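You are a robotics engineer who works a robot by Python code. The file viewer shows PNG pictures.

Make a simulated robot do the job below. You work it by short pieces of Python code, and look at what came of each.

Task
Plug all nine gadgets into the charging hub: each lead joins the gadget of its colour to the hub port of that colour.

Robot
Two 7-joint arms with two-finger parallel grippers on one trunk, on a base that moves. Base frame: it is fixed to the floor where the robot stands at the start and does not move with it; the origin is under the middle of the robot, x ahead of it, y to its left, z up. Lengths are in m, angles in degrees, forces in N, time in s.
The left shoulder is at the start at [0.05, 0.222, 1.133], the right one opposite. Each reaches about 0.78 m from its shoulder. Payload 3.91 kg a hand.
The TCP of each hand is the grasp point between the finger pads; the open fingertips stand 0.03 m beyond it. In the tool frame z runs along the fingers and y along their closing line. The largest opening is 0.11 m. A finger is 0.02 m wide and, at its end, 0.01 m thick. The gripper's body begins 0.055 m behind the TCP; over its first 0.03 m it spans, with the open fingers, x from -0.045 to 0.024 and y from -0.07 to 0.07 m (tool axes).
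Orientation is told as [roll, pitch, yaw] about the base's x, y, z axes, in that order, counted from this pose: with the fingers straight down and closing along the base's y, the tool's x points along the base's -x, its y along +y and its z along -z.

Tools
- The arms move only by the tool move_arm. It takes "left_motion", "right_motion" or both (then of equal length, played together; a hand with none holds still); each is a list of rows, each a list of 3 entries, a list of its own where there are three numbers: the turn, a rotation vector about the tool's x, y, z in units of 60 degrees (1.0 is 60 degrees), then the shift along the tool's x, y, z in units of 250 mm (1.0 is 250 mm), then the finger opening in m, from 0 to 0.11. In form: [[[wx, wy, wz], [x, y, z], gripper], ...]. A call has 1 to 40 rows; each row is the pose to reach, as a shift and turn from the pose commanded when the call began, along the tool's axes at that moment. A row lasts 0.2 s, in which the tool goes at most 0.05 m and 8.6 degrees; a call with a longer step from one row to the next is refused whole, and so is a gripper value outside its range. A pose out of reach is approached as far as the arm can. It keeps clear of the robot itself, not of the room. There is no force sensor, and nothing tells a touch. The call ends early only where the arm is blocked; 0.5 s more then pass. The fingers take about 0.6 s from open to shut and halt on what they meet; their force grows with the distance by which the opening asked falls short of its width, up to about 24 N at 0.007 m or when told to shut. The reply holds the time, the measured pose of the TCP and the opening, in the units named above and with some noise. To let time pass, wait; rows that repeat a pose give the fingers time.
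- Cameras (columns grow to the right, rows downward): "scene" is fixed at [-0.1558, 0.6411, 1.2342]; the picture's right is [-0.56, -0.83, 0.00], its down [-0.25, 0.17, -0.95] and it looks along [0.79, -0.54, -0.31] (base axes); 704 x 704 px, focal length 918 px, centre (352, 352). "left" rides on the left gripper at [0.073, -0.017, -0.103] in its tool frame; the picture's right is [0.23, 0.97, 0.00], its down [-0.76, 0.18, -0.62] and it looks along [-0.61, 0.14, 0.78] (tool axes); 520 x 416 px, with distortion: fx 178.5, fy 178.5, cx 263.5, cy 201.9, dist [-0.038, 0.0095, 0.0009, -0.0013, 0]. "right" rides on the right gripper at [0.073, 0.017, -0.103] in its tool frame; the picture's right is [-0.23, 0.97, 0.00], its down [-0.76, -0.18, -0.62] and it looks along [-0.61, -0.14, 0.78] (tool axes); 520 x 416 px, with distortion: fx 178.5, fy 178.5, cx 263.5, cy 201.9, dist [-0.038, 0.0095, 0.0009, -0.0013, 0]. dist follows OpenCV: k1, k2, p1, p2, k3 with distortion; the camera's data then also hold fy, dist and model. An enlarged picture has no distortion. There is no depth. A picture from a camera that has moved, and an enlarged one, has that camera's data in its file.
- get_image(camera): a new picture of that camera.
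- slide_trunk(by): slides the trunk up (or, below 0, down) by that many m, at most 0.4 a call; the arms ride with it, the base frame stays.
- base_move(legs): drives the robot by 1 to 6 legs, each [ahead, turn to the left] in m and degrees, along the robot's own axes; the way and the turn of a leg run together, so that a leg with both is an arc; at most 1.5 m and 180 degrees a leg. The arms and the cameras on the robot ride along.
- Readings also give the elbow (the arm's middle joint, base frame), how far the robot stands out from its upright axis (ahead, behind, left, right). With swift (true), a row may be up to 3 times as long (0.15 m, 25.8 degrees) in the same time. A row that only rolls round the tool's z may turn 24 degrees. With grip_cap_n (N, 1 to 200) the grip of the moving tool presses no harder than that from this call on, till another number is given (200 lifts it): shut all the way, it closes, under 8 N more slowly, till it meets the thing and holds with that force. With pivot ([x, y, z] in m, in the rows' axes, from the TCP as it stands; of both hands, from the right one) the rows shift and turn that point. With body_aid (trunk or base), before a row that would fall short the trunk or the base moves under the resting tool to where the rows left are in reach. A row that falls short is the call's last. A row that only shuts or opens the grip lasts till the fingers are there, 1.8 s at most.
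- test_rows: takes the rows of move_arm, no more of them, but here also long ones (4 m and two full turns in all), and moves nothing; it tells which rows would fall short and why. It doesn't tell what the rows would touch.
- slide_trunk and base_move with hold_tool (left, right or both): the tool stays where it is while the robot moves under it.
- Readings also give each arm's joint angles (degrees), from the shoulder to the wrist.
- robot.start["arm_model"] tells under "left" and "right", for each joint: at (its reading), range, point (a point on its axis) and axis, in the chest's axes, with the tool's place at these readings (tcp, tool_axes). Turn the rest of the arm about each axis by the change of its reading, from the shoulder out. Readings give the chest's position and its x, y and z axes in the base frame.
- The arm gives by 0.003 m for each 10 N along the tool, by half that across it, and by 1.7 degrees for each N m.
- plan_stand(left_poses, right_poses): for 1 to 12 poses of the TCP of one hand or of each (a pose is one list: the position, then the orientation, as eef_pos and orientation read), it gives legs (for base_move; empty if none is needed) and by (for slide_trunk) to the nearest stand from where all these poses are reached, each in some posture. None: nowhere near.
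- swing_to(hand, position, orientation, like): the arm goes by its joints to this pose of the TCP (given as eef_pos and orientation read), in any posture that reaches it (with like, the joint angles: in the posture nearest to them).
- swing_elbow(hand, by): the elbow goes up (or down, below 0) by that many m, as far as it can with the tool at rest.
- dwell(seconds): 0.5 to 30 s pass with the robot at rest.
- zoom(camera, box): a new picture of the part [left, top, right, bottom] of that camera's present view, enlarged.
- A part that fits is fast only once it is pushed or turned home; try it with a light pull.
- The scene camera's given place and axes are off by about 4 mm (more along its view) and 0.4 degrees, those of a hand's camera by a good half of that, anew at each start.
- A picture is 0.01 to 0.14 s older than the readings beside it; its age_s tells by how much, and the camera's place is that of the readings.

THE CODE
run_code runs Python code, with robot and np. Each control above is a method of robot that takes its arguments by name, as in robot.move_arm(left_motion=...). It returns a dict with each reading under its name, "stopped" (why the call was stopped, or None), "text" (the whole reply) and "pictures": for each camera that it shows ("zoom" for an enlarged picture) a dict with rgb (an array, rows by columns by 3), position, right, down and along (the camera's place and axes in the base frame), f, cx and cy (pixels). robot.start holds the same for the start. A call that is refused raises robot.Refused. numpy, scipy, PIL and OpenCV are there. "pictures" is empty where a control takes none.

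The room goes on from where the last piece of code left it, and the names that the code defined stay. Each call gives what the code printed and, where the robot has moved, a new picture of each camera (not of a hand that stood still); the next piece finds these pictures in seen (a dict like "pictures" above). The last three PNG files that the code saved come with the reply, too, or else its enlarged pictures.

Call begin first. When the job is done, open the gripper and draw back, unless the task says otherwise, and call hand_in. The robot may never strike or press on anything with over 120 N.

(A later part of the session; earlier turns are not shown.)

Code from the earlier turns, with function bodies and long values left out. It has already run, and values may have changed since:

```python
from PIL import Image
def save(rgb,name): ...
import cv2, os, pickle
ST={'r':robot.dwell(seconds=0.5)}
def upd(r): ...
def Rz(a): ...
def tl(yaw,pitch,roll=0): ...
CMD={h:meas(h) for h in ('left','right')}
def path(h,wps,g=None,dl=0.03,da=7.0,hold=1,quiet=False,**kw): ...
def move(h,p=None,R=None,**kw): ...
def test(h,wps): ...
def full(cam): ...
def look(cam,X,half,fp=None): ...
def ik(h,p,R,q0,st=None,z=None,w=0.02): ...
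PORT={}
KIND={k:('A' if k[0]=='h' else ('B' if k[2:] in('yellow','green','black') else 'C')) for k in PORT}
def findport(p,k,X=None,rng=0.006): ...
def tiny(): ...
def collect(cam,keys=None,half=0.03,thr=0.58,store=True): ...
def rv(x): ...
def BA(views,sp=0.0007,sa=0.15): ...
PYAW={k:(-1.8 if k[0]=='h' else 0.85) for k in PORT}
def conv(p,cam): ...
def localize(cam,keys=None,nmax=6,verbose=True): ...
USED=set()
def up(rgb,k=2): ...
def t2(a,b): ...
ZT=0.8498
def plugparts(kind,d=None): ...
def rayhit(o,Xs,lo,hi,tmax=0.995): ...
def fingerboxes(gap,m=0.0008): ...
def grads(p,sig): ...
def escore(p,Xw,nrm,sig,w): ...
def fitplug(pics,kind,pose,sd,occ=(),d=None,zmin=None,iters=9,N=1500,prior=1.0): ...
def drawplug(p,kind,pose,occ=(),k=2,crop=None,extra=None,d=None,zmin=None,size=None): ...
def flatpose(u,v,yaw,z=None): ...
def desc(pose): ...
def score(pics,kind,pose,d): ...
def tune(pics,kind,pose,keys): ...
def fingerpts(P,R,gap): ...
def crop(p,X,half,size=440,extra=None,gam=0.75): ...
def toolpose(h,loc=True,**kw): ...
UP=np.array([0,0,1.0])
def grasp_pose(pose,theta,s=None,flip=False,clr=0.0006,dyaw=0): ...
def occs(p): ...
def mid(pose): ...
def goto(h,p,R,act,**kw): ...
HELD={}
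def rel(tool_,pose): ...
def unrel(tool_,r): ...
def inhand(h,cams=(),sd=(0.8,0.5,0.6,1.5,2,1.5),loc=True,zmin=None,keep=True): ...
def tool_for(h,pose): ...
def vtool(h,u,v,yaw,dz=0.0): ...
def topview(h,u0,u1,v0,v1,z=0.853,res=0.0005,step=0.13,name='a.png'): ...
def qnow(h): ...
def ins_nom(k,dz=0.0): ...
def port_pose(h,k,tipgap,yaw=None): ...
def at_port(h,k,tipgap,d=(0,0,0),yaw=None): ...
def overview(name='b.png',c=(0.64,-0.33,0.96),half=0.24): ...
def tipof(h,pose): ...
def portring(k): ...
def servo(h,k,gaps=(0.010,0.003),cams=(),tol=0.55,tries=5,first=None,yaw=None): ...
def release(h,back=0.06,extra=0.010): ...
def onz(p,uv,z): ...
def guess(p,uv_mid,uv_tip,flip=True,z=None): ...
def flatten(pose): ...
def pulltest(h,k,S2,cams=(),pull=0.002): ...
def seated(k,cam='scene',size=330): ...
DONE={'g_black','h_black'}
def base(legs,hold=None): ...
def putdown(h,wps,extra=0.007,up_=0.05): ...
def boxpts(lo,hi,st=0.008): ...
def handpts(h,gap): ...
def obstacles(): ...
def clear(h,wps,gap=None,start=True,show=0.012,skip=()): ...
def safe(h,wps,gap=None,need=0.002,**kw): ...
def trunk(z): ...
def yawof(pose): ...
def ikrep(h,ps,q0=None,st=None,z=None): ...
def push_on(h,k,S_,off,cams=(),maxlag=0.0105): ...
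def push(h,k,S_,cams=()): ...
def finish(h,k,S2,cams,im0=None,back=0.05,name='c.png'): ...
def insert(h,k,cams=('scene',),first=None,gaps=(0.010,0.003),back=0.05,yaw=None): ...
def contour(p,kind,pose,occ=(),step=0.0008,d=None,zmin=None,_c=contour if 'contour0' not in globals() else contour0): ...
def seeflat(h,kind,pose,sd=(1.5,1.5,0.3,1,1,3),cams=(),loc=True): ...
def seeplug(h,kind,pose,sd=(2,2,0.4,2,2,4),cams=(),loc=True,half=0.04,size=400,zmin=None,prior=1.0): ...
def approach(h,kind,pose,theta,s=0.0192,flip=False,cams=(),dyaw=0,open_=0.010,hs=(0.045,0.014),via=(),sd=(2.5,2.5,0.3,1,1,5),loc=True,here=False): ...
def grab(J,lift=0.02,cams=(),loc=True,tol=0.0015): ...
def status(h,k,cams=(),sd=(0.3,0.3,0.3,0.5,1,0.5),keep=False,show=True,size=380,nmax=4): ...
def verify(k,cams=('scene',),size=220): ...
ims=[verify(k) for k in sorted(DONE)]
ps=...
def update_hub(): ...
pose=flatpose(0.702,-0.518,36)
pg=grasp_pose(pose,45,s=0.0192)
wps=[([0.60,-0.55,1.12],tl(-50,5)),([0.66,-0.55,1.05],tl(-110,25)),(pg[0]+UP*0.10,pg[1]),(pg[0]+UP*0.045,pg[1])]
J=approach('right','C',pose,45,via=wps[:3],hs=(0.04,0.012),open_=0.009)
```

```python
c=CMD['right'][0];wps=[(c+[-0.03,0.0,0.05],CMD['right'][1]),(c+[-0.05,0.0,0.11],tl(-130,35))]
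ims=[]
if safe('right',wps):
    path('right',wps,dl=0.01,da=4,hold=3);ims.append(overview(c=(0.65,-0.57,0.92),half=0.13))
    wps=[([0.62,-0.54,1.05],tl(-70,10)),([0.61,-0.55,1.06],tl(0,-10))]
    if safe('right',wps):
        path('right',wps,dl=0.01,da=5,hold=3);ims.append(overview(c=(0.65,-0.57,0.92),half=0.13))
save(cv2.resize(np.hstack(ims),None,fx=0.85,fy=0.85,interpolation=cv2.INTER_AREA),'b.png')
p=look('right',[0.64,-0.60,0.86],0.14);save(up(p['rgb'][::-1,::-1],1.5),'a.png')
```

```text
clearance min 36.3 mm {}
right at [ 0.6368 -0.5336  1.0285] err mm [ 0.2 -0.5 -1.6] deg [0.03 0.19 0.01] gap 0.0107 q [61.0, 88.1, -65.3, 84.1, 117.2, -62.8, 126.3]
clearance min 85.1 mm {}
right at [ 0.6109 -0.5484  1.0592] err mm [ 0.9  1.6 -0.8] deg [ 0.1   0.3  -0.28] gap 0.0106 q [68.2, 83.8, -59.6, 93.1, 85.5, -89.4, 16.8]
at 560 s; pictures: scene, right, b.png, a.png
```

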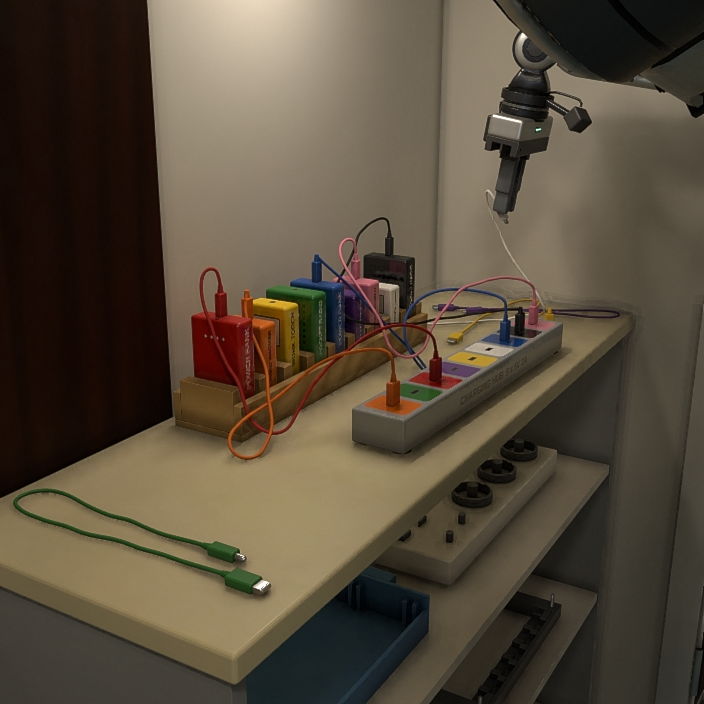

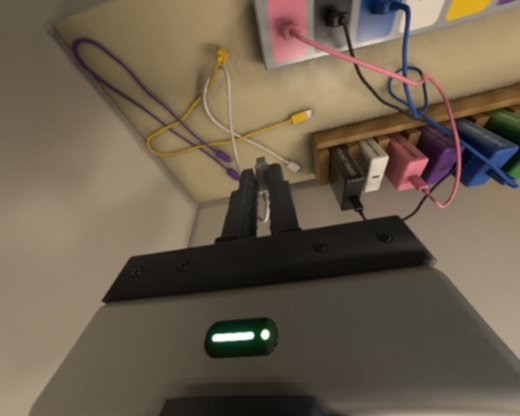

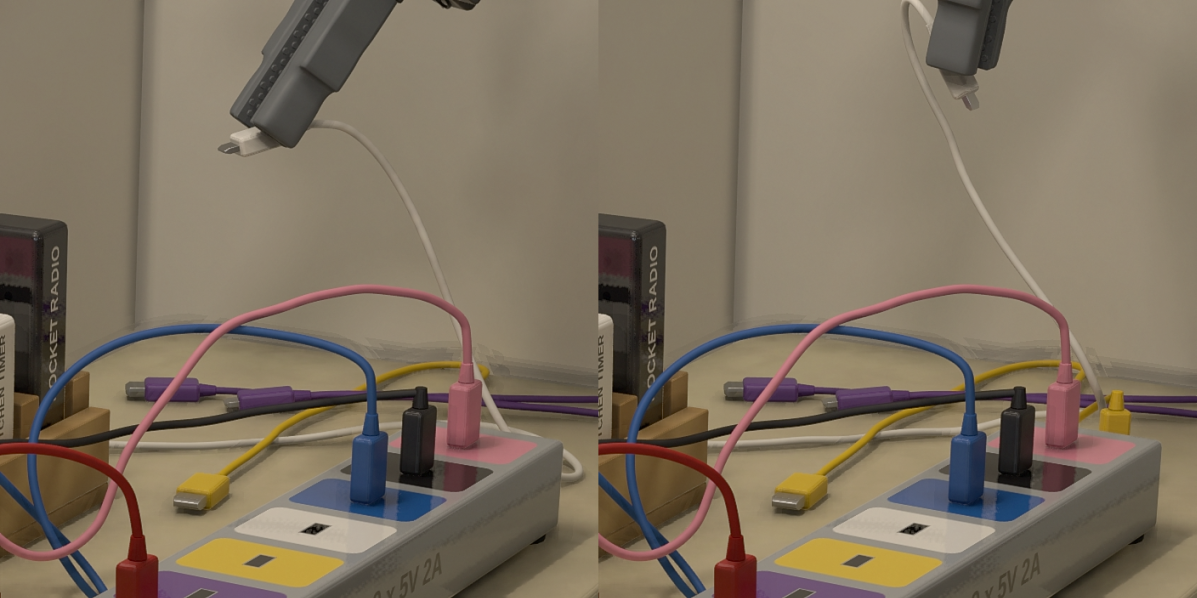

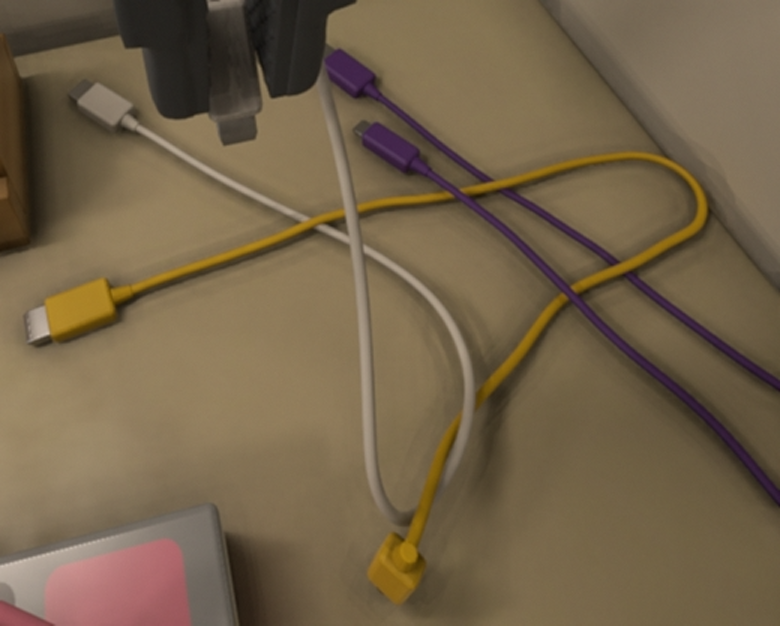

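```python
wps=[([0.60,-0.545,1.02],tl(-70,10)),([0.635,-0.535,0.97],tl(-130,35))]
if safe('right',wps):
    path('right',wps,dl=0.01,da=5,hold=3);im1=overview(c=(0.62,-0.60,0.88),half=0.10)
    pw=tool_for('right',flatpose(0.682,-0.523,45));wps=[(pw[0]+UP*0.03,pw[1])]
    if safe('right',wps): path('right',wps,dl=0.01,da=5,hold=3)
    im2=overview(c=(0.62,-0.60,0.88),half=0.10);save(cv2.resize(np.hstack([im1,im2]),None,fx=0.8,fy=0.8,interpolation=cv2.INTER_AREA),'b.png')
```

```text
clearance min 76.2 mm {}
right at [ 0.634  -0.5341  0.971 ] err mm [-1.   0.9  1. ] deg [ 0.08  0.25 -0.13] gap 0.0107 q [46.5, 86.3, -59.9, 82.2, 119.9, -54.9, 120.6]
clearance min 39.3 mm {}
right at [ 0.6647 -0.5364  0.9087] err mm [-2.8  0.7 -0.6] deg [-0.05 -0.04 -0.13] gap 0.0107 q [37.6, 78.3, -59.7, 71.2, 135.8, -42.6, 104.7]
at 568 s; pictures: scene, right, b.png
```

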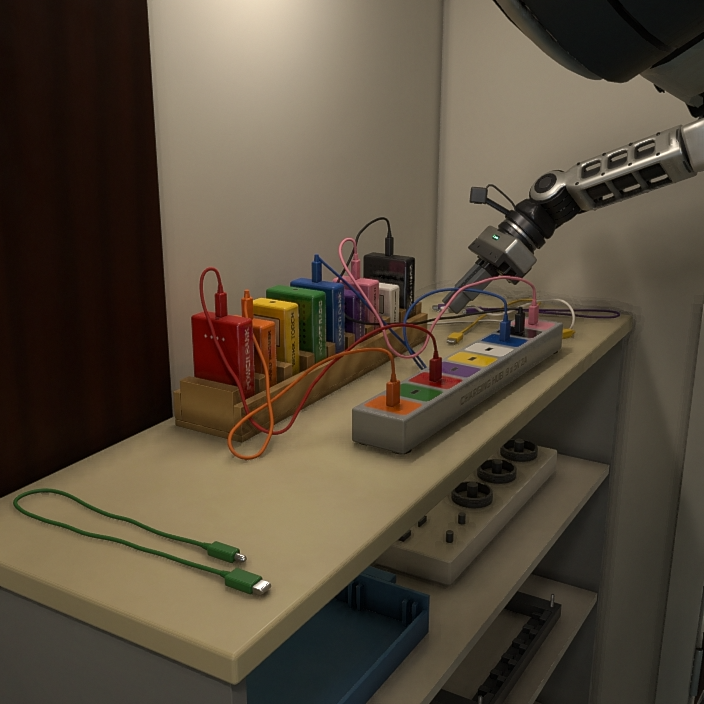

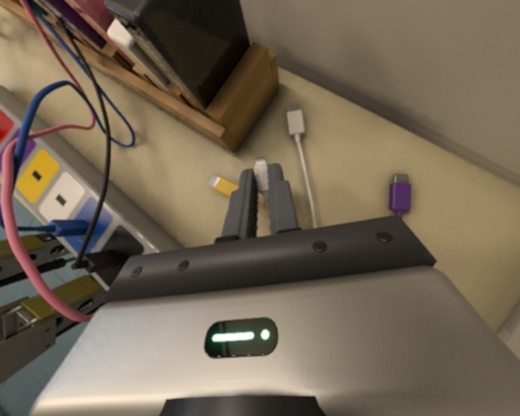

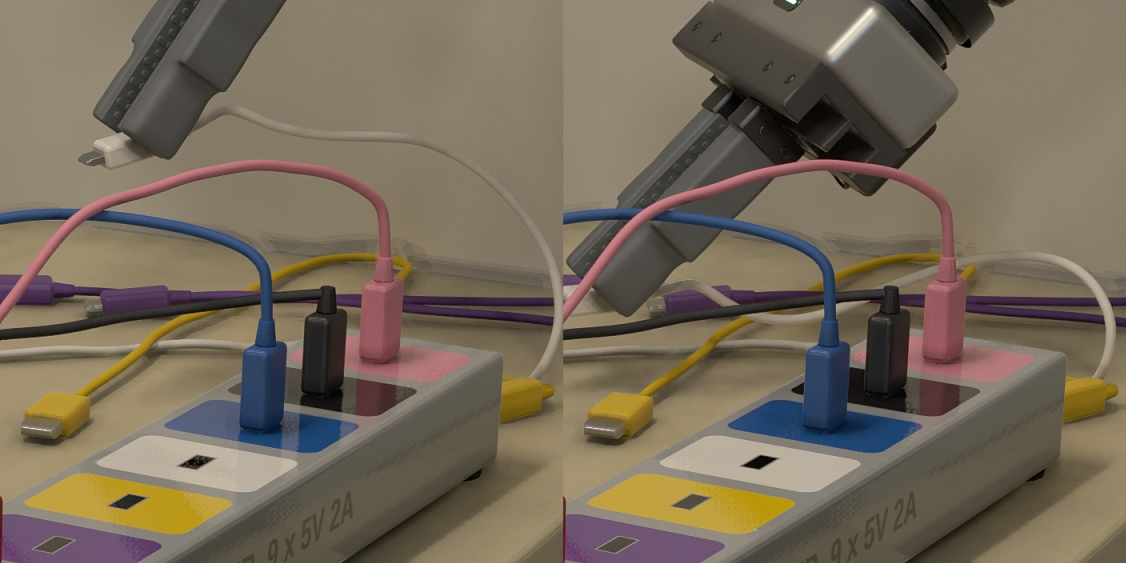

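```python
pw=tool_for('right',flatpose(0.695,-0.522,40))
path('right',[(pw[0]+UP*0.015,pw[1]),(pw[0]+UP*0.001,pw[1])],dl=0.006,hold=2)
HELD.pop('right');move('right',g=0.02,hold=3,quiet=True);move('right',CMD['right'][0]+UP*0.06,dl=0.012,quiet=True)
wps=[([0.62,-0.55,1.05],tl(-70,10)),([0.585,-0.60,1.05],tl(0,0))]
if safe('right',wps,0.11): path('right',wps[:1],quiet=True);path('right',wps[1:],g=0.11,hold=3)
topview('right',0.46,0.80,-0.77,-0.44,res=0.0004,step=0.11,name='a.png');
```

```text
right at [ 0.6781 -0.5343  0.8804] err mm [-1.2  0.5  0.1] deg [-0.07  0.08 -0.16] gap 0.0107 q [36.8, 73.9, -60.3, 67.6, 134.3, -37.8, 107.2]
clearance min 42.5 mm {}
right at [ 0.5839 -0.6009  1.0494] err mm [-1.1 -0.9 -0.6] deg [ 0.1  0.4 -0.1] gap 0.1099 q [64.4, 83.9, -56.9, 83.1, 86.5, -97.7, 6.5]
at 579 s; pictures: scene, right, a.png
```

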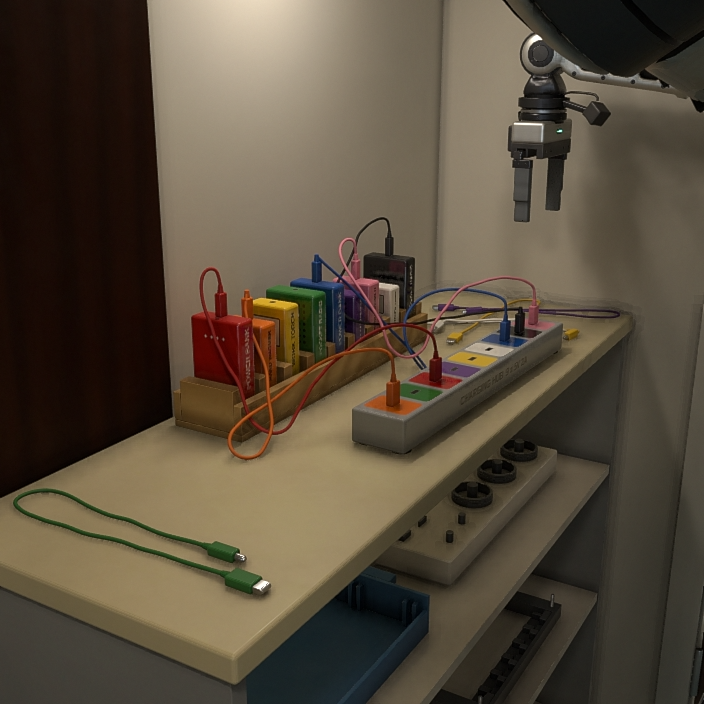

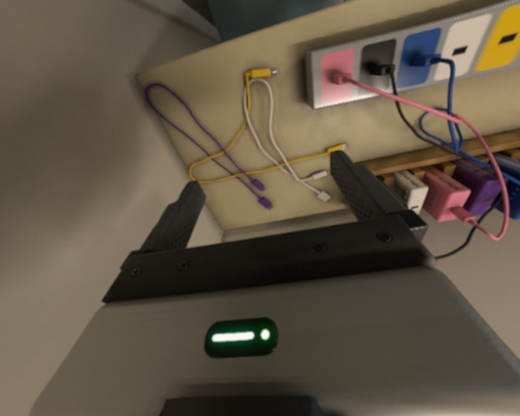

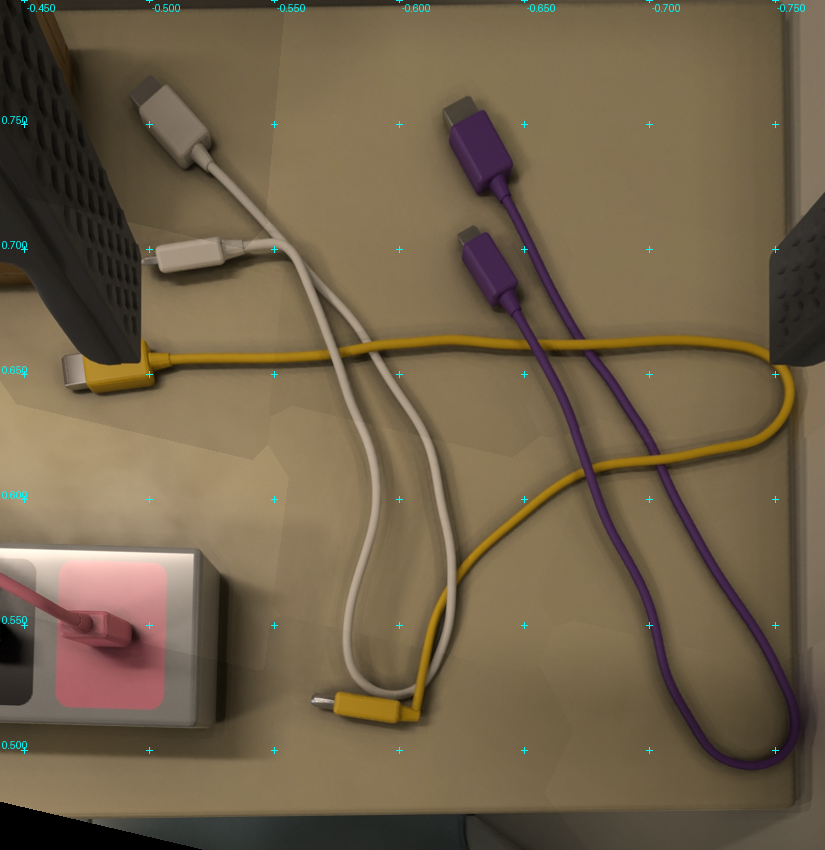

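```python
def cable_down(h,u,v,yaw,gap=0.016,via=(),z=0.02):
    R=tl(yaw,0);p=np.array([u,v,ZT+0.0305]);wps=list(via)+[(p+UP*0.06,R),(p+UP*z,R)]
    if not safe(h,wps+[(p,R)],gap): return None
    path(h,wps,g=gap,dl=0.02,hold=2);return p,R
def mark(h,X,half=0.05,size=420,extra=None):
    p=look(h,X,half);return crop(p,np.array(X),half*0.8,size,extra)
def footprint(p,R,gap):
    return np.array([[x,s*y,0.03] for s in(-1,1) for x in np.linspace(-0.01,0.01,9) for y in(gap/2,gap/2+0.01)])@R.T+p
pc=cable_down('right',0.593,-0.648,-51)
act=full('right')['tool'];print(act[0]-pc[0])
save(mark('right',[0.585,-0.638,0.852],0.06,520,footprint(*pc,0.016)),'a.png')
```

```text
clearance min 54.0 mm {}
right at [ 0.5924 -0.6476  0.9   ] err mm [-0.6  0.4 -0.3] deg [-0.02  0.5  -0.1 ] gap 0.0157 q [57.3, 77.6, -72.8, 65.0, 90.0, -74.2, 45.7]
[0.0005 0.0003 0.0188]
at 581 s; pictures: scene, right, a.png
```

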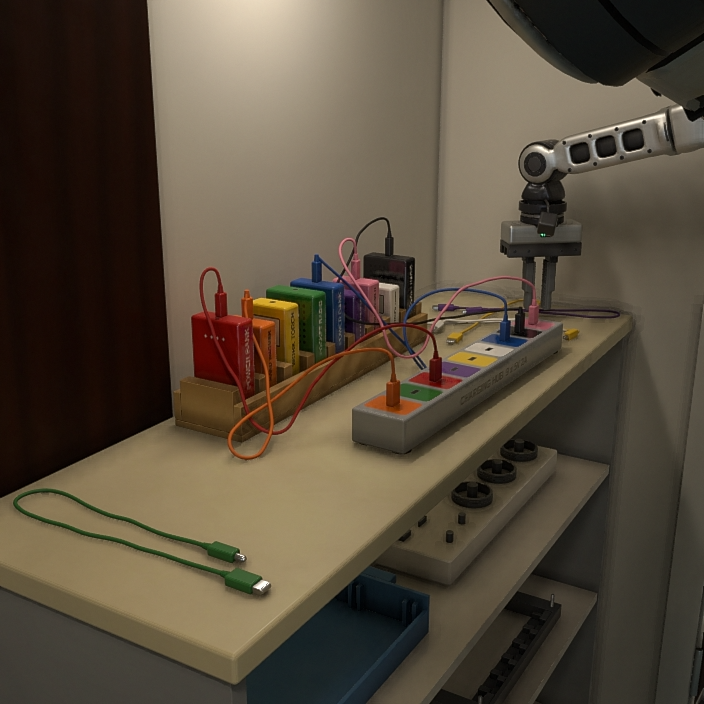

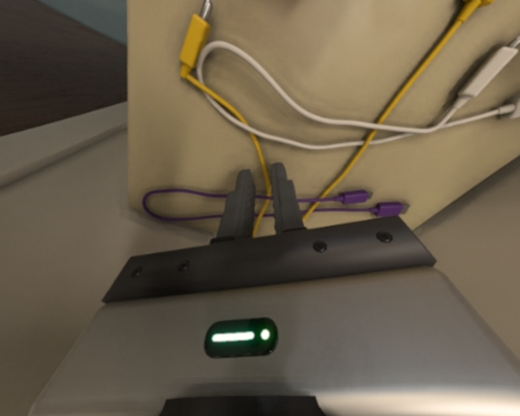

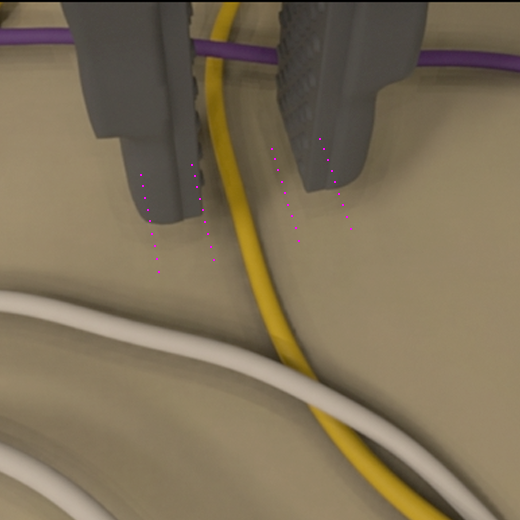

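```python
goto('right',pc[0]-UP*0.0004,pc[1],act,dl=0.005,hold=2,quiet=True);move('right',g=0.0,hold=4,quiet=True);print(ST['r']['right_finger_gap'])
ims=[]
def handpic(h,X,half,size=(520,417)):
    p=look(h,X,half);return cv2.resize(p['rgb'][::-1,::-1],size)
for dz,dv in ((0.04,0.0),(0.04,0.0),(0.04,0.0)):
    move('right',CMD['right'][0]+[0,dv,dz],dl=0.008,hold=3,quiet=True);print(ST['r']['right_finger_gap'])
    ims.append(np.vstack([handpic('right',[0.575,-0.61,0.87],0.11,(420,337)),cv2.resize(overview(c=(0.60,-0.63,0.90),half=0.12),(420,420))]))
save(np.hstack(ims),'b.png')
```

```text
0.0026
0.0026
0.0026
0.0026
at 590 s; pictures: scene, right, b.png
```

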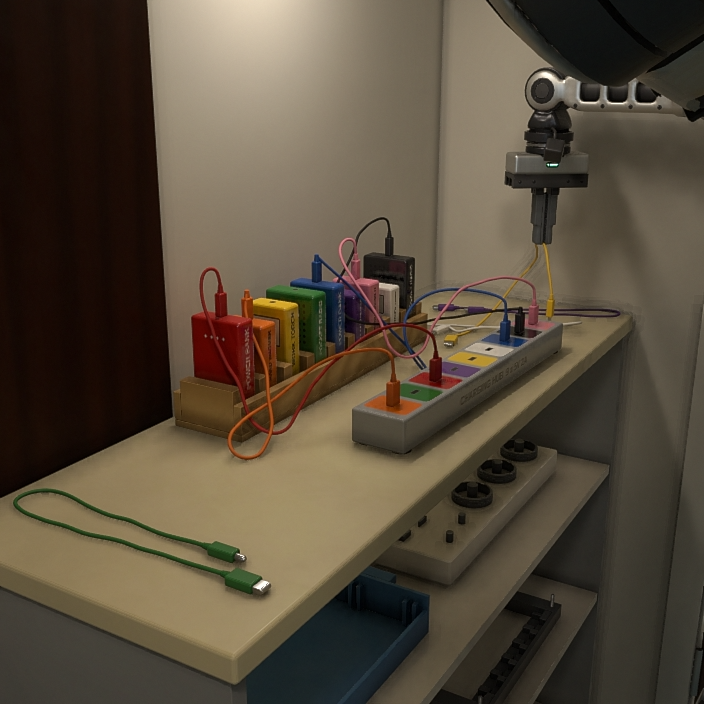

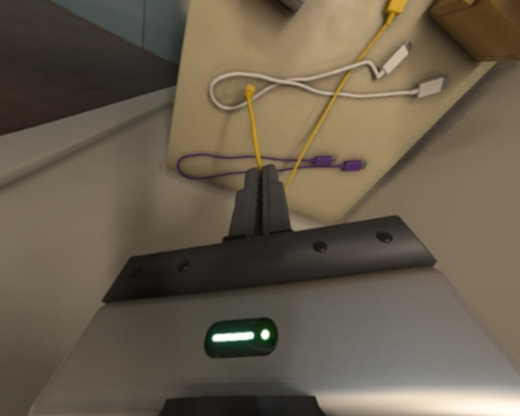

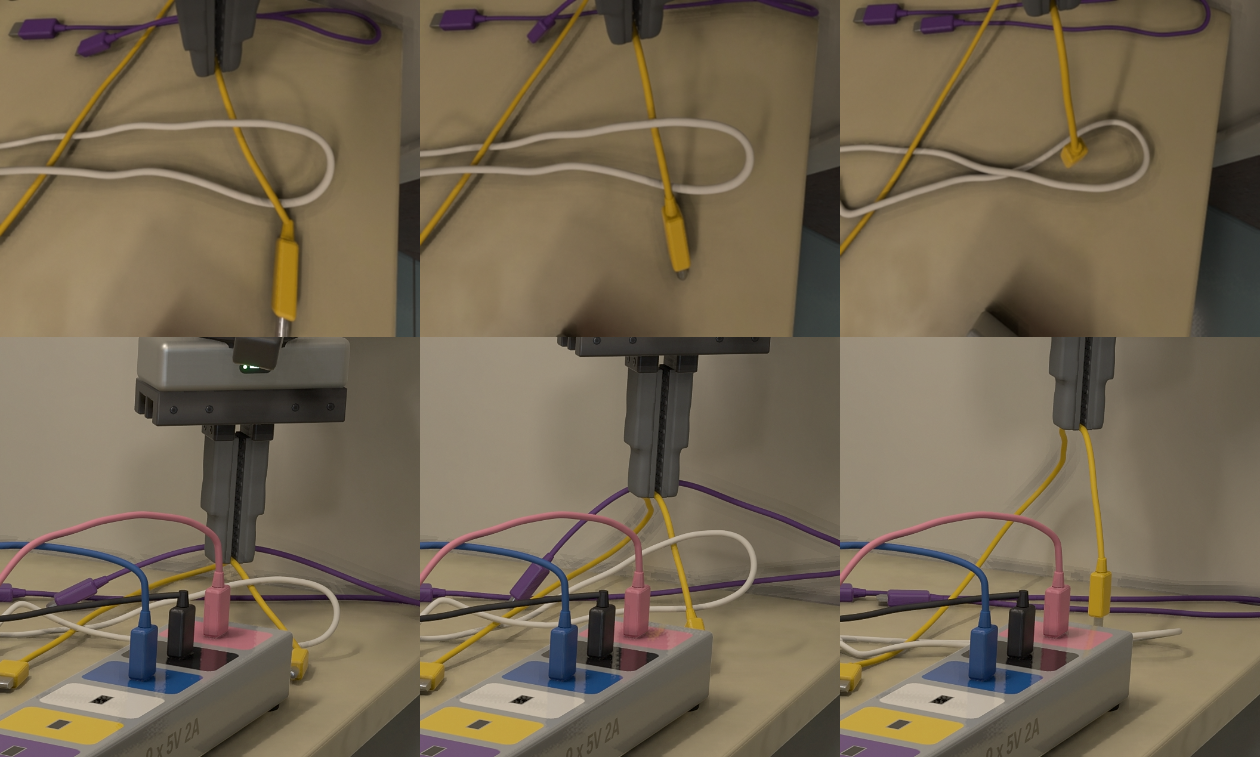

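```python
ims=[]
for p_ in ([0.61,-0.62,1.10],[0.635,-0.57,1.18],[0.64,-0.55,1.24],[0.64,-0.55,1.29]):
    if not safe('right',[(p_,tl(-40,-12))]): break
    move('right',p_,tl(-40,-12),dl=0.008,hold=3,quiet=True);print(ST['r']['right_finger_gap'],ST['r']['stands out'])
    ims.append(np.vstack([handpic('right',[0.66,-0.55,0.86],0.10,(340,273)),cv2.resize(overview(c=(0.66,-0.55,0.93),half=0.13),(340,340))]))
save(np.hstack(ims),'b.png')
```

```text
clearance min 57.9 mm {}
0.0026 [0.456, 0.293, 0.566, 0.614]
clearance min 91.2 mm {}
0.0026 [0.488, 0.293, 0.567, 0.568]
clearance min 119.8 mm {}
0.0026 [0.496, 0.293, 0.567, 0.549]
clearance min 119.8 mm {}
0.0026 [0.496, 0.293, 0.567, 0.55]
at 604 s; pictures: scene, right, b.png
```

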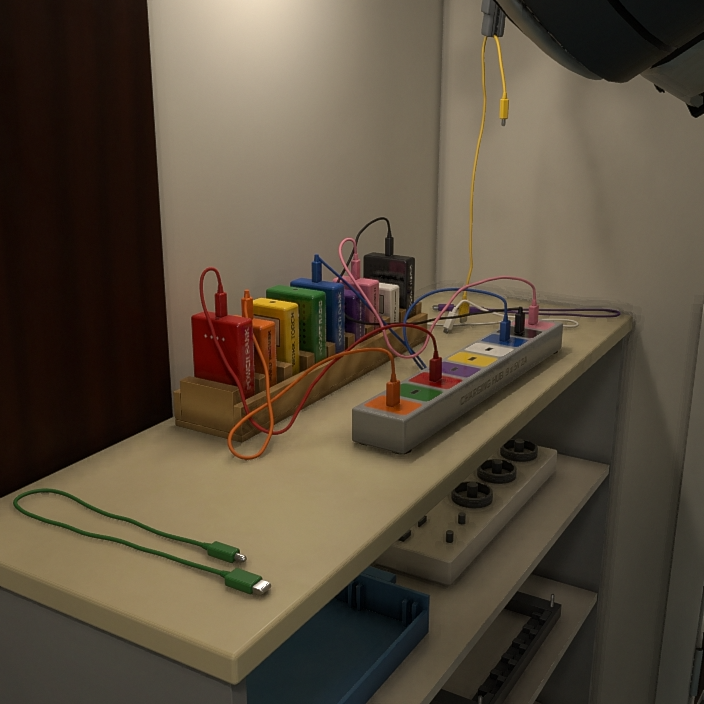

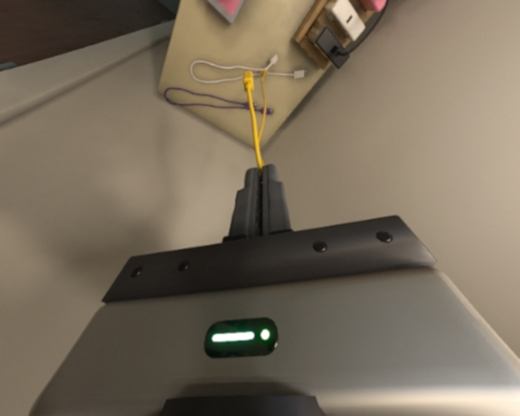

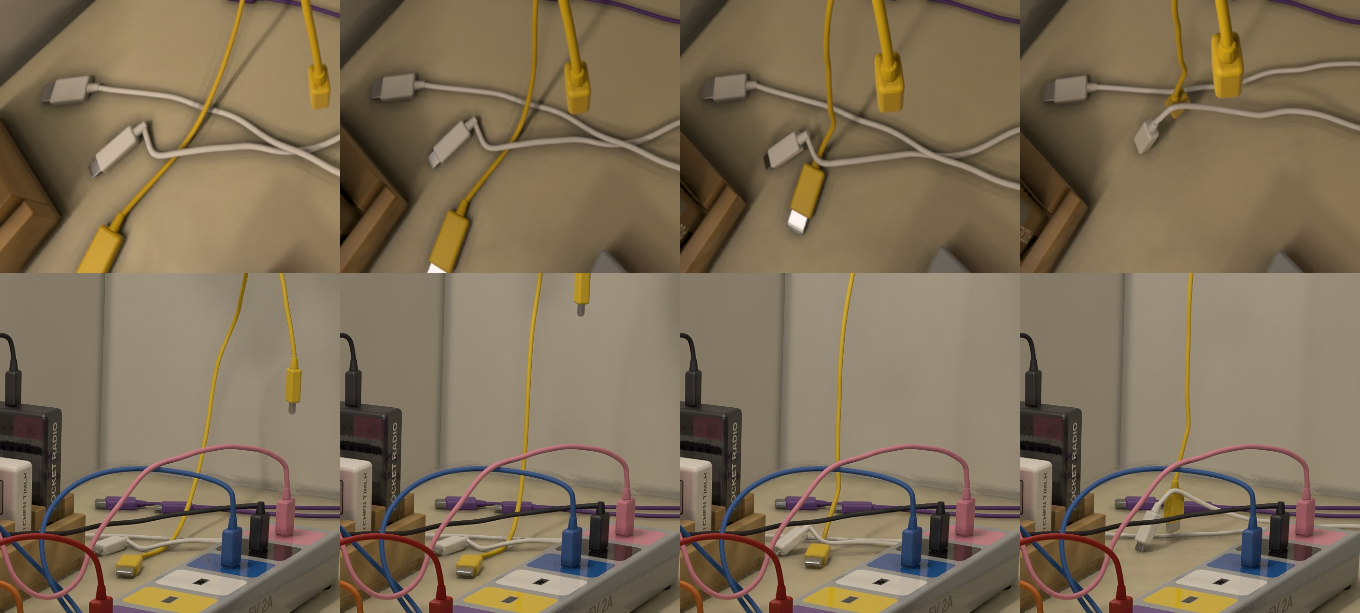

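```python
ims=[]
for p_ in ([0.655,-0.585,1.305],[0.655,-0.59,1.34]):
    if not safe('right',[(p_,tl(-30,-20))]): break
    move('right',p_,tl(-30,-20),dl=0.006,hold=4,quiet=True);print(ST['r']['right_finger_gap'],ST['r']['stands out'])
    ims.append(np.vstack([handpic('right',[0.66,-0.56,0.86],0.10,(420,337)),cv2.resize(overview(c=(0.66,-0.55,0.93),half=0.13),(420,420))]))
save(np.hstack(ims),'b.png')
```

```text
clearance min 117.5 mm {}
0.0026 [0.494, 0.293, 0.567, 0.586]
clearance min 117.5 mm {}
0.0026 [0.492, 0.293, 0.567, 0.59]
at 612 s; pictures: scene, right, b.png
```

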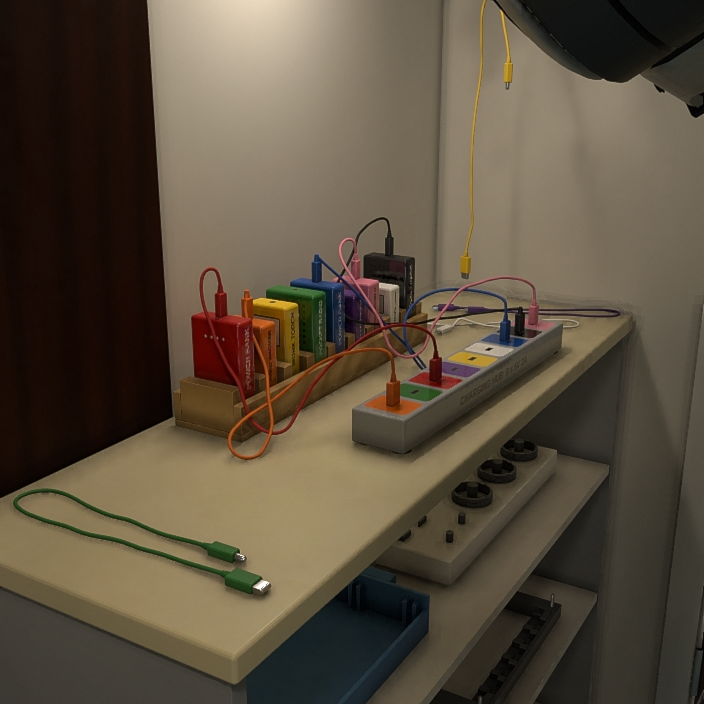

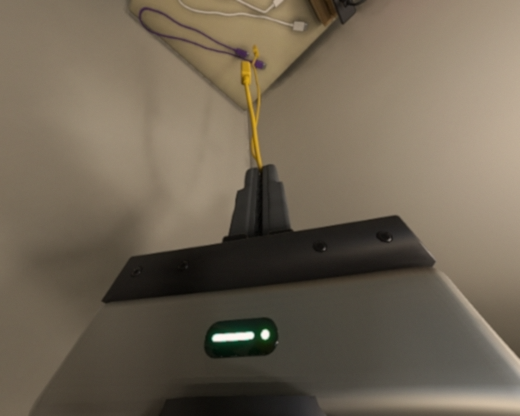

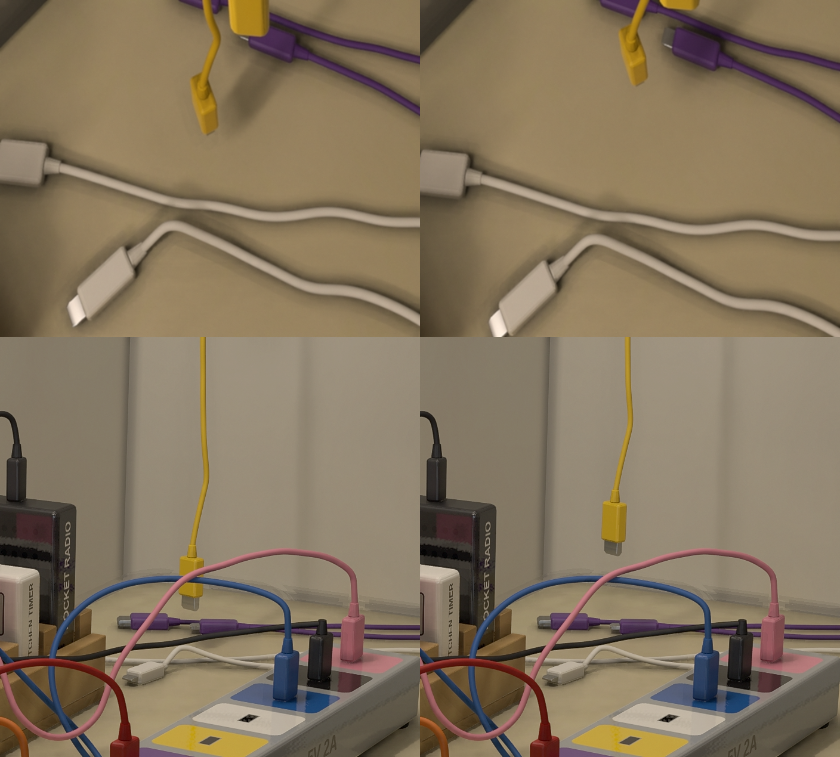

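```python
wps=[([0.60,-0.57,1.40],tl(-25,-35)),([0.55,-0.50,1.48],tl(-10,-50)),([0.55,-0.15,1.48],tl(10,-50))]
if safe('right',wps):
    path('right',wps,dl=0.012,da=4,hold=3);base([[0,30]])
    print(CMD['right'][0],ST['r']['right_finger_gap']);upd(robot.dwell(seconds=3))
overview(c=(0.60,0.05,1.0),half=0.24);
```

```text
clearance min 119.9 mm {}
right at [ 0.5496 -0.149   1.4785] err mm [-0.4  1.  -1.5] deg [-0.12  0.28 -0.08] gap 0.0027 q [145.5, 25.3, -82.5, 83.8, 94.9, -99.4, 58.1]
stand [ 0.1309 -0.1149 38.7   ] [0.443, 0.293, 0.567, 0.397] q [123.9, 72.4, -67.8, 124.1, 101.1, -109.0, 55.6] [145.5, 25.4, -82.4, 83.8, 94.9, -99.5, 58.1]
[0.5075 0.0708 1.4792] 0.0027
at 628 s; pictures: scene, right, left, b.png
```

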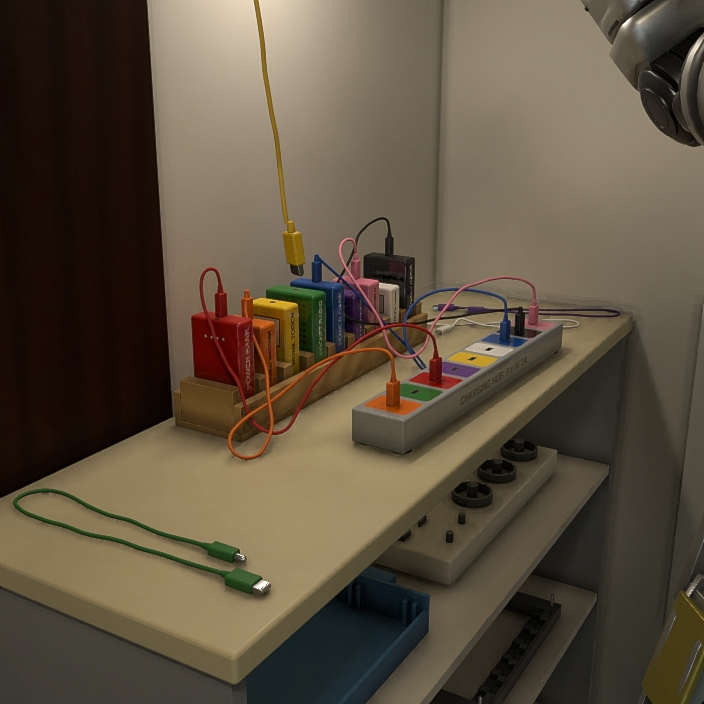

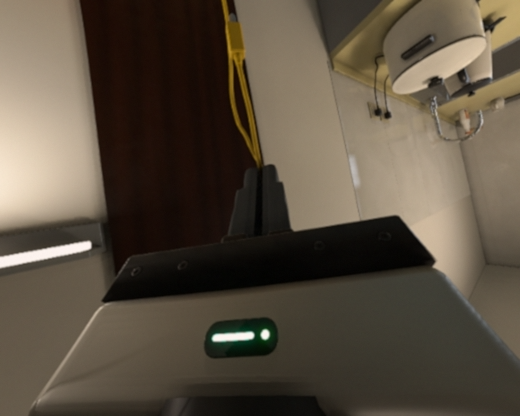

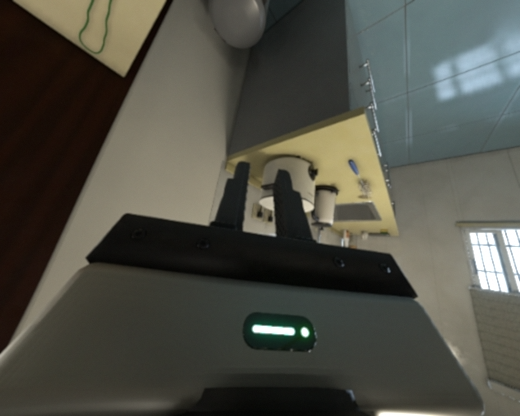

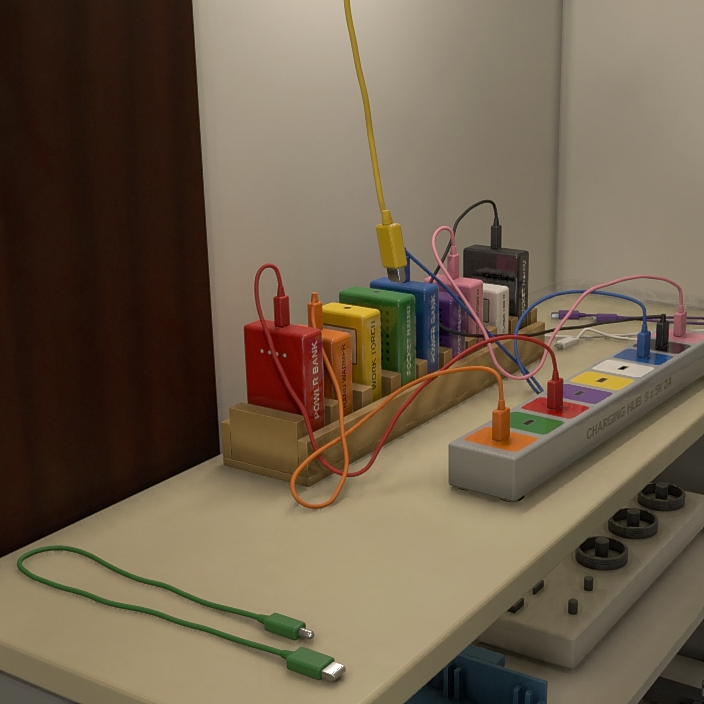

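```python
SC=full('scene');print('orange apex',onz(SC,(240,457),0.856))
def tipw(u,v,z,yaw,pitch):
    R=tl(yaw,pitch);return np.array([u,v,z])-R[:,2]*0.03,R
wps=[tipw(0.52,0.105,1.34,15,-30),tipw(0.515,0.105,1.27,5,-22)]
ims=[]
if safe('right',wps):
    path('right',wps,dl=0.01,da=3,hold=2,quiet=True);upd(robot.dwell(seconds=4));ims.append(overview(c=(0.58,0.08,0.92),half=0.15))
    wps=[tipw(0.53,0.105,1.245,5,-20),tipw(0.57,0.105,1.215,5,-20),tipw(0.66,0.105,1.15,5,-18),tipw(0.72,0.095,1.07,5,-15)]
    if safe('right',wps):
        path('right',wps,dl=0.01,da=3,hold=2,quiet=True);ims.append(overview(c=(0.62,0.08,0.94),half=0.17))
save(cv2.resize(np.hstack(ims),None,fx=0.7,fy=0.7,interpolation=cv2.INTER_AREA),'b.png')
```

```text
orange apex [0.6524 0.0006 0.856 ]
clearance min 268.5 mm {}
clearance min 61.7 mm {}
at 646 s; pictures: scene, right, b.png
```

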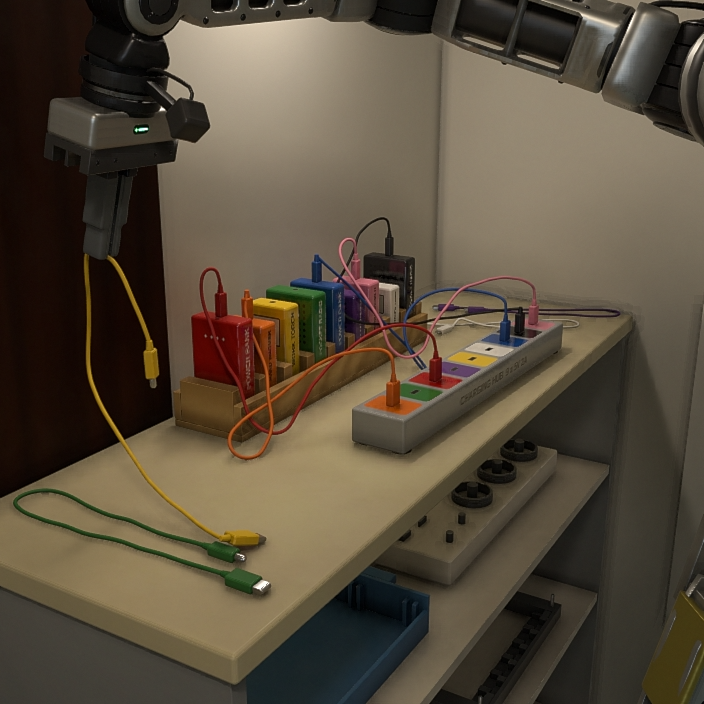

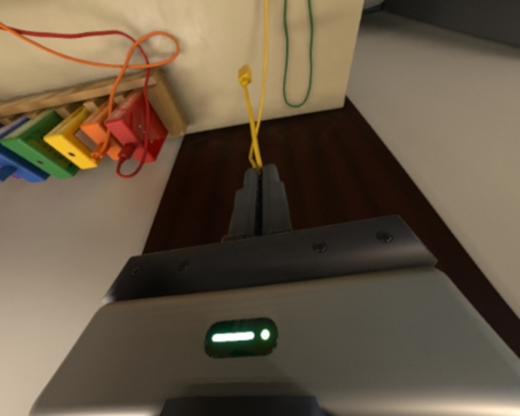

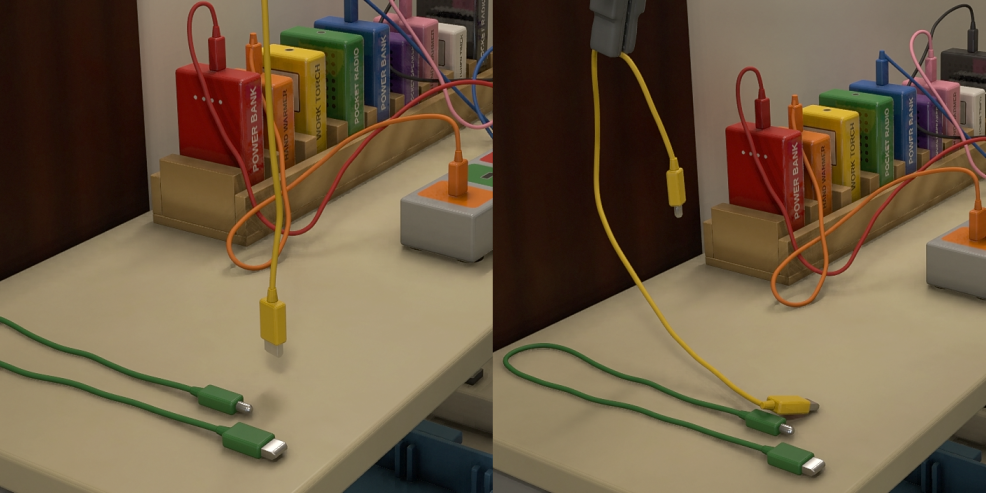

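```python
wps=[tipw(0.68,0.06,1.03,3,-10),tipw(0.605,0.045,0.99,0,-3),tipw(0.61,0.045,0.96,0,0),tipw(0.645,0.045,0.91,0,0),tipw(0.66,0.047,0.87,0,0),tipw(0.662,0.047,0.858,0,0)]
if safe('right',wps):
    path('right',wps,dl=0.008,da=3,hold=2);im=overview(c=(0.62,0.08,0.90),half=0.15)
    move('right',g=0.014,hold=4,quiet=True);move('right',CMD['right'][0]+UP*0.08,dl=0.012,quiet=True)
    move('right',[0.58,0.08,1.06],tl(0,0),g=0.11,hold=3,quiet=True)
    topview('right',0.47,0.80,-0.08,0.25,res=0.00045,step=0.11,name='a.png');os.remove('b.png')
```

```text
clearance min 46.1 mm {}
right at [0.6623 0.0487 0.8872] err mm [ 0.3  1.7 -0.8] deg [ 0.2 -0.1  0.2] gap 0.0029 q [89.0, 32.7, -116.1, 75.6, 96.0, -63.8, 80.6]
at 661 s; pictures: scene, right, a.png
```

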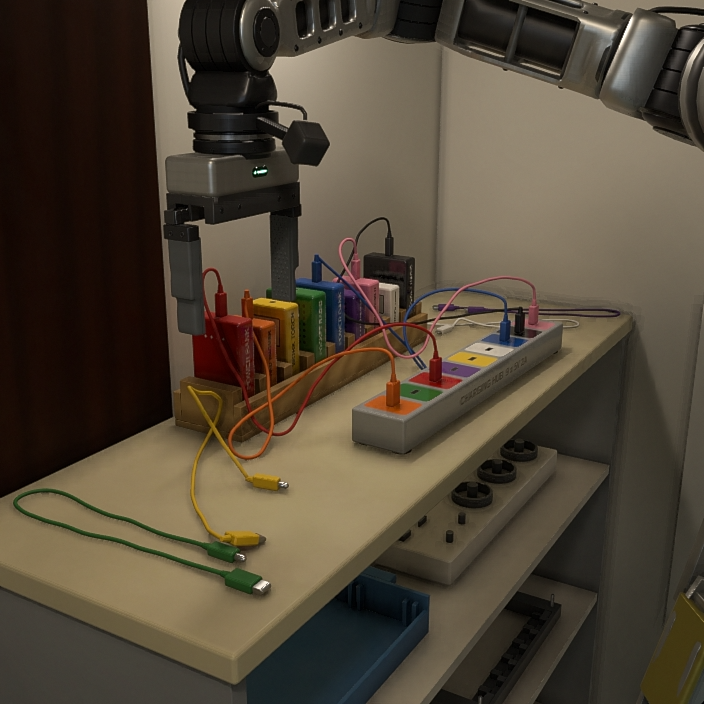

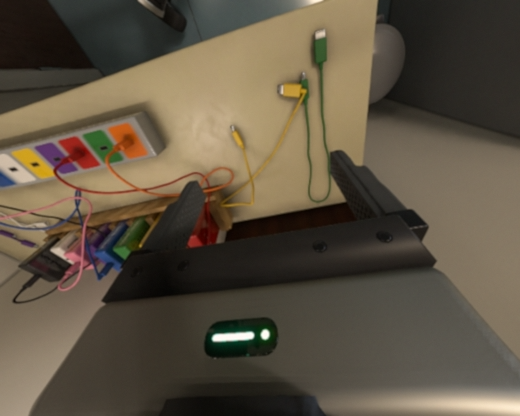

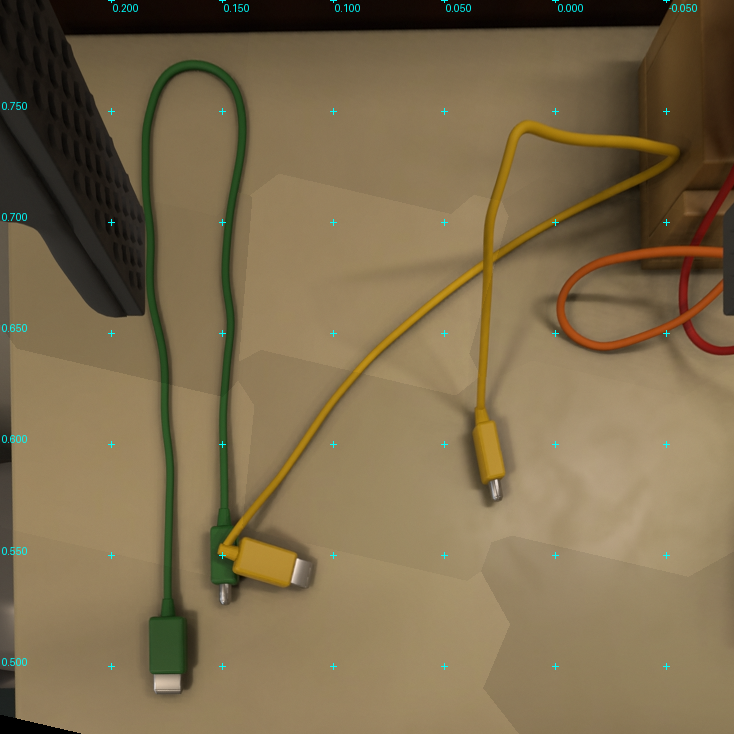

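```python
J=approach('right','B',flatpose(0.597,0.030,192),0,s=0.013,open_=0.010,hs=(0.045,0.014),sd=(3,3,0.3,1,1,6));ok=False
if J and ST['sc']>0.4:
    ok=grab(J,0.012,tol=0.003);print(ok)
    if ok:
        putdown('right',[vtool('right',0.57,0.028,186,0.010),vtool('right',0.545,0.025,183,0.008),vtool('right',0.545,0.025,183,0.001)],up_=0.06)
        save(np.array(Image.open('a.png')),'c.png')
        move('right',[0.55,0.11,0.97],tl(60,0),g=0.04,hold=2,quiet=True)
        p=look('right',[0.547,0.125,0.856],0.05);ps=look('scene',[0.547,0.125,0.856],0.05);save(np.hstack([p['rgb'][::-1,::-1],cv2.resize(ps['rgb'],(417,417))]),'b.png');os.remove('a.png')
```

```text
right at [0.5961 0.0316 0.9245] err mm [-0.9  1.6 -0.9] deg [ 0.12 -0.08  0.2 ] gap 0.0222 q [98.4, 37.5, -119.5, 96.8, 94.1, -65.0, 83.4]
plug B mid [0.5981 0.0332 0.8538] yaw -169.8 pitch -0.0 roll 0.1 [0.32]
  retry mid [0.5983 0.0333 0.8538] yaw -169.5 pitch -0.5 roll -0.2 0.38
plug B mid [0.5969 0.0329 0.8538] yaw -169.7 pitch -0.3 roll -0.6 [0.4]
  retry mid [0.5969 0.0329 0.8538] yaw -169.7 pitch -0.3 roll -0.6 0.4
to go mm [ -1.7  -0.6 -14. ]
at 663 s; pictures: scene, right, a.png
```

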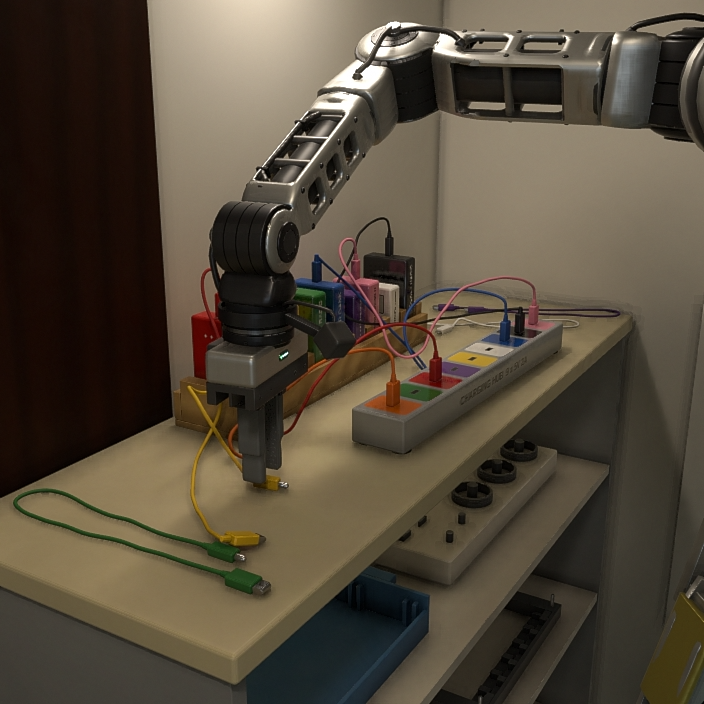

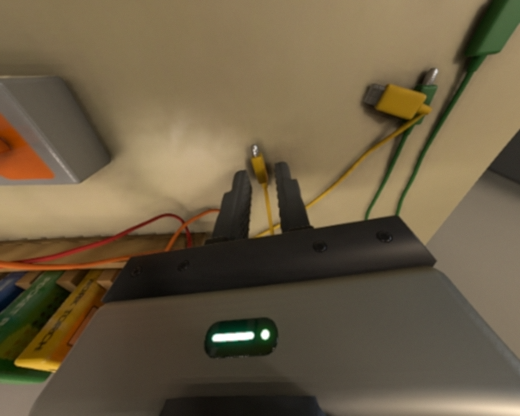

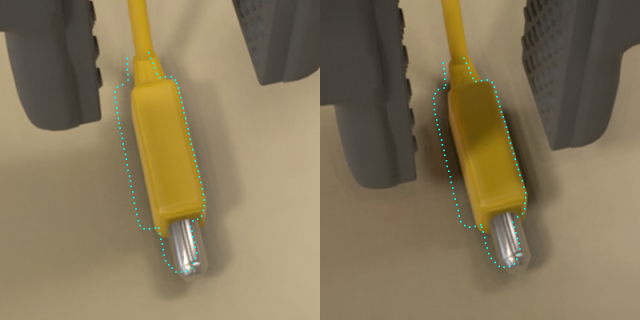

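```python
import inspect
overview()
```

```text
at 663 s; pictures: b.png
```

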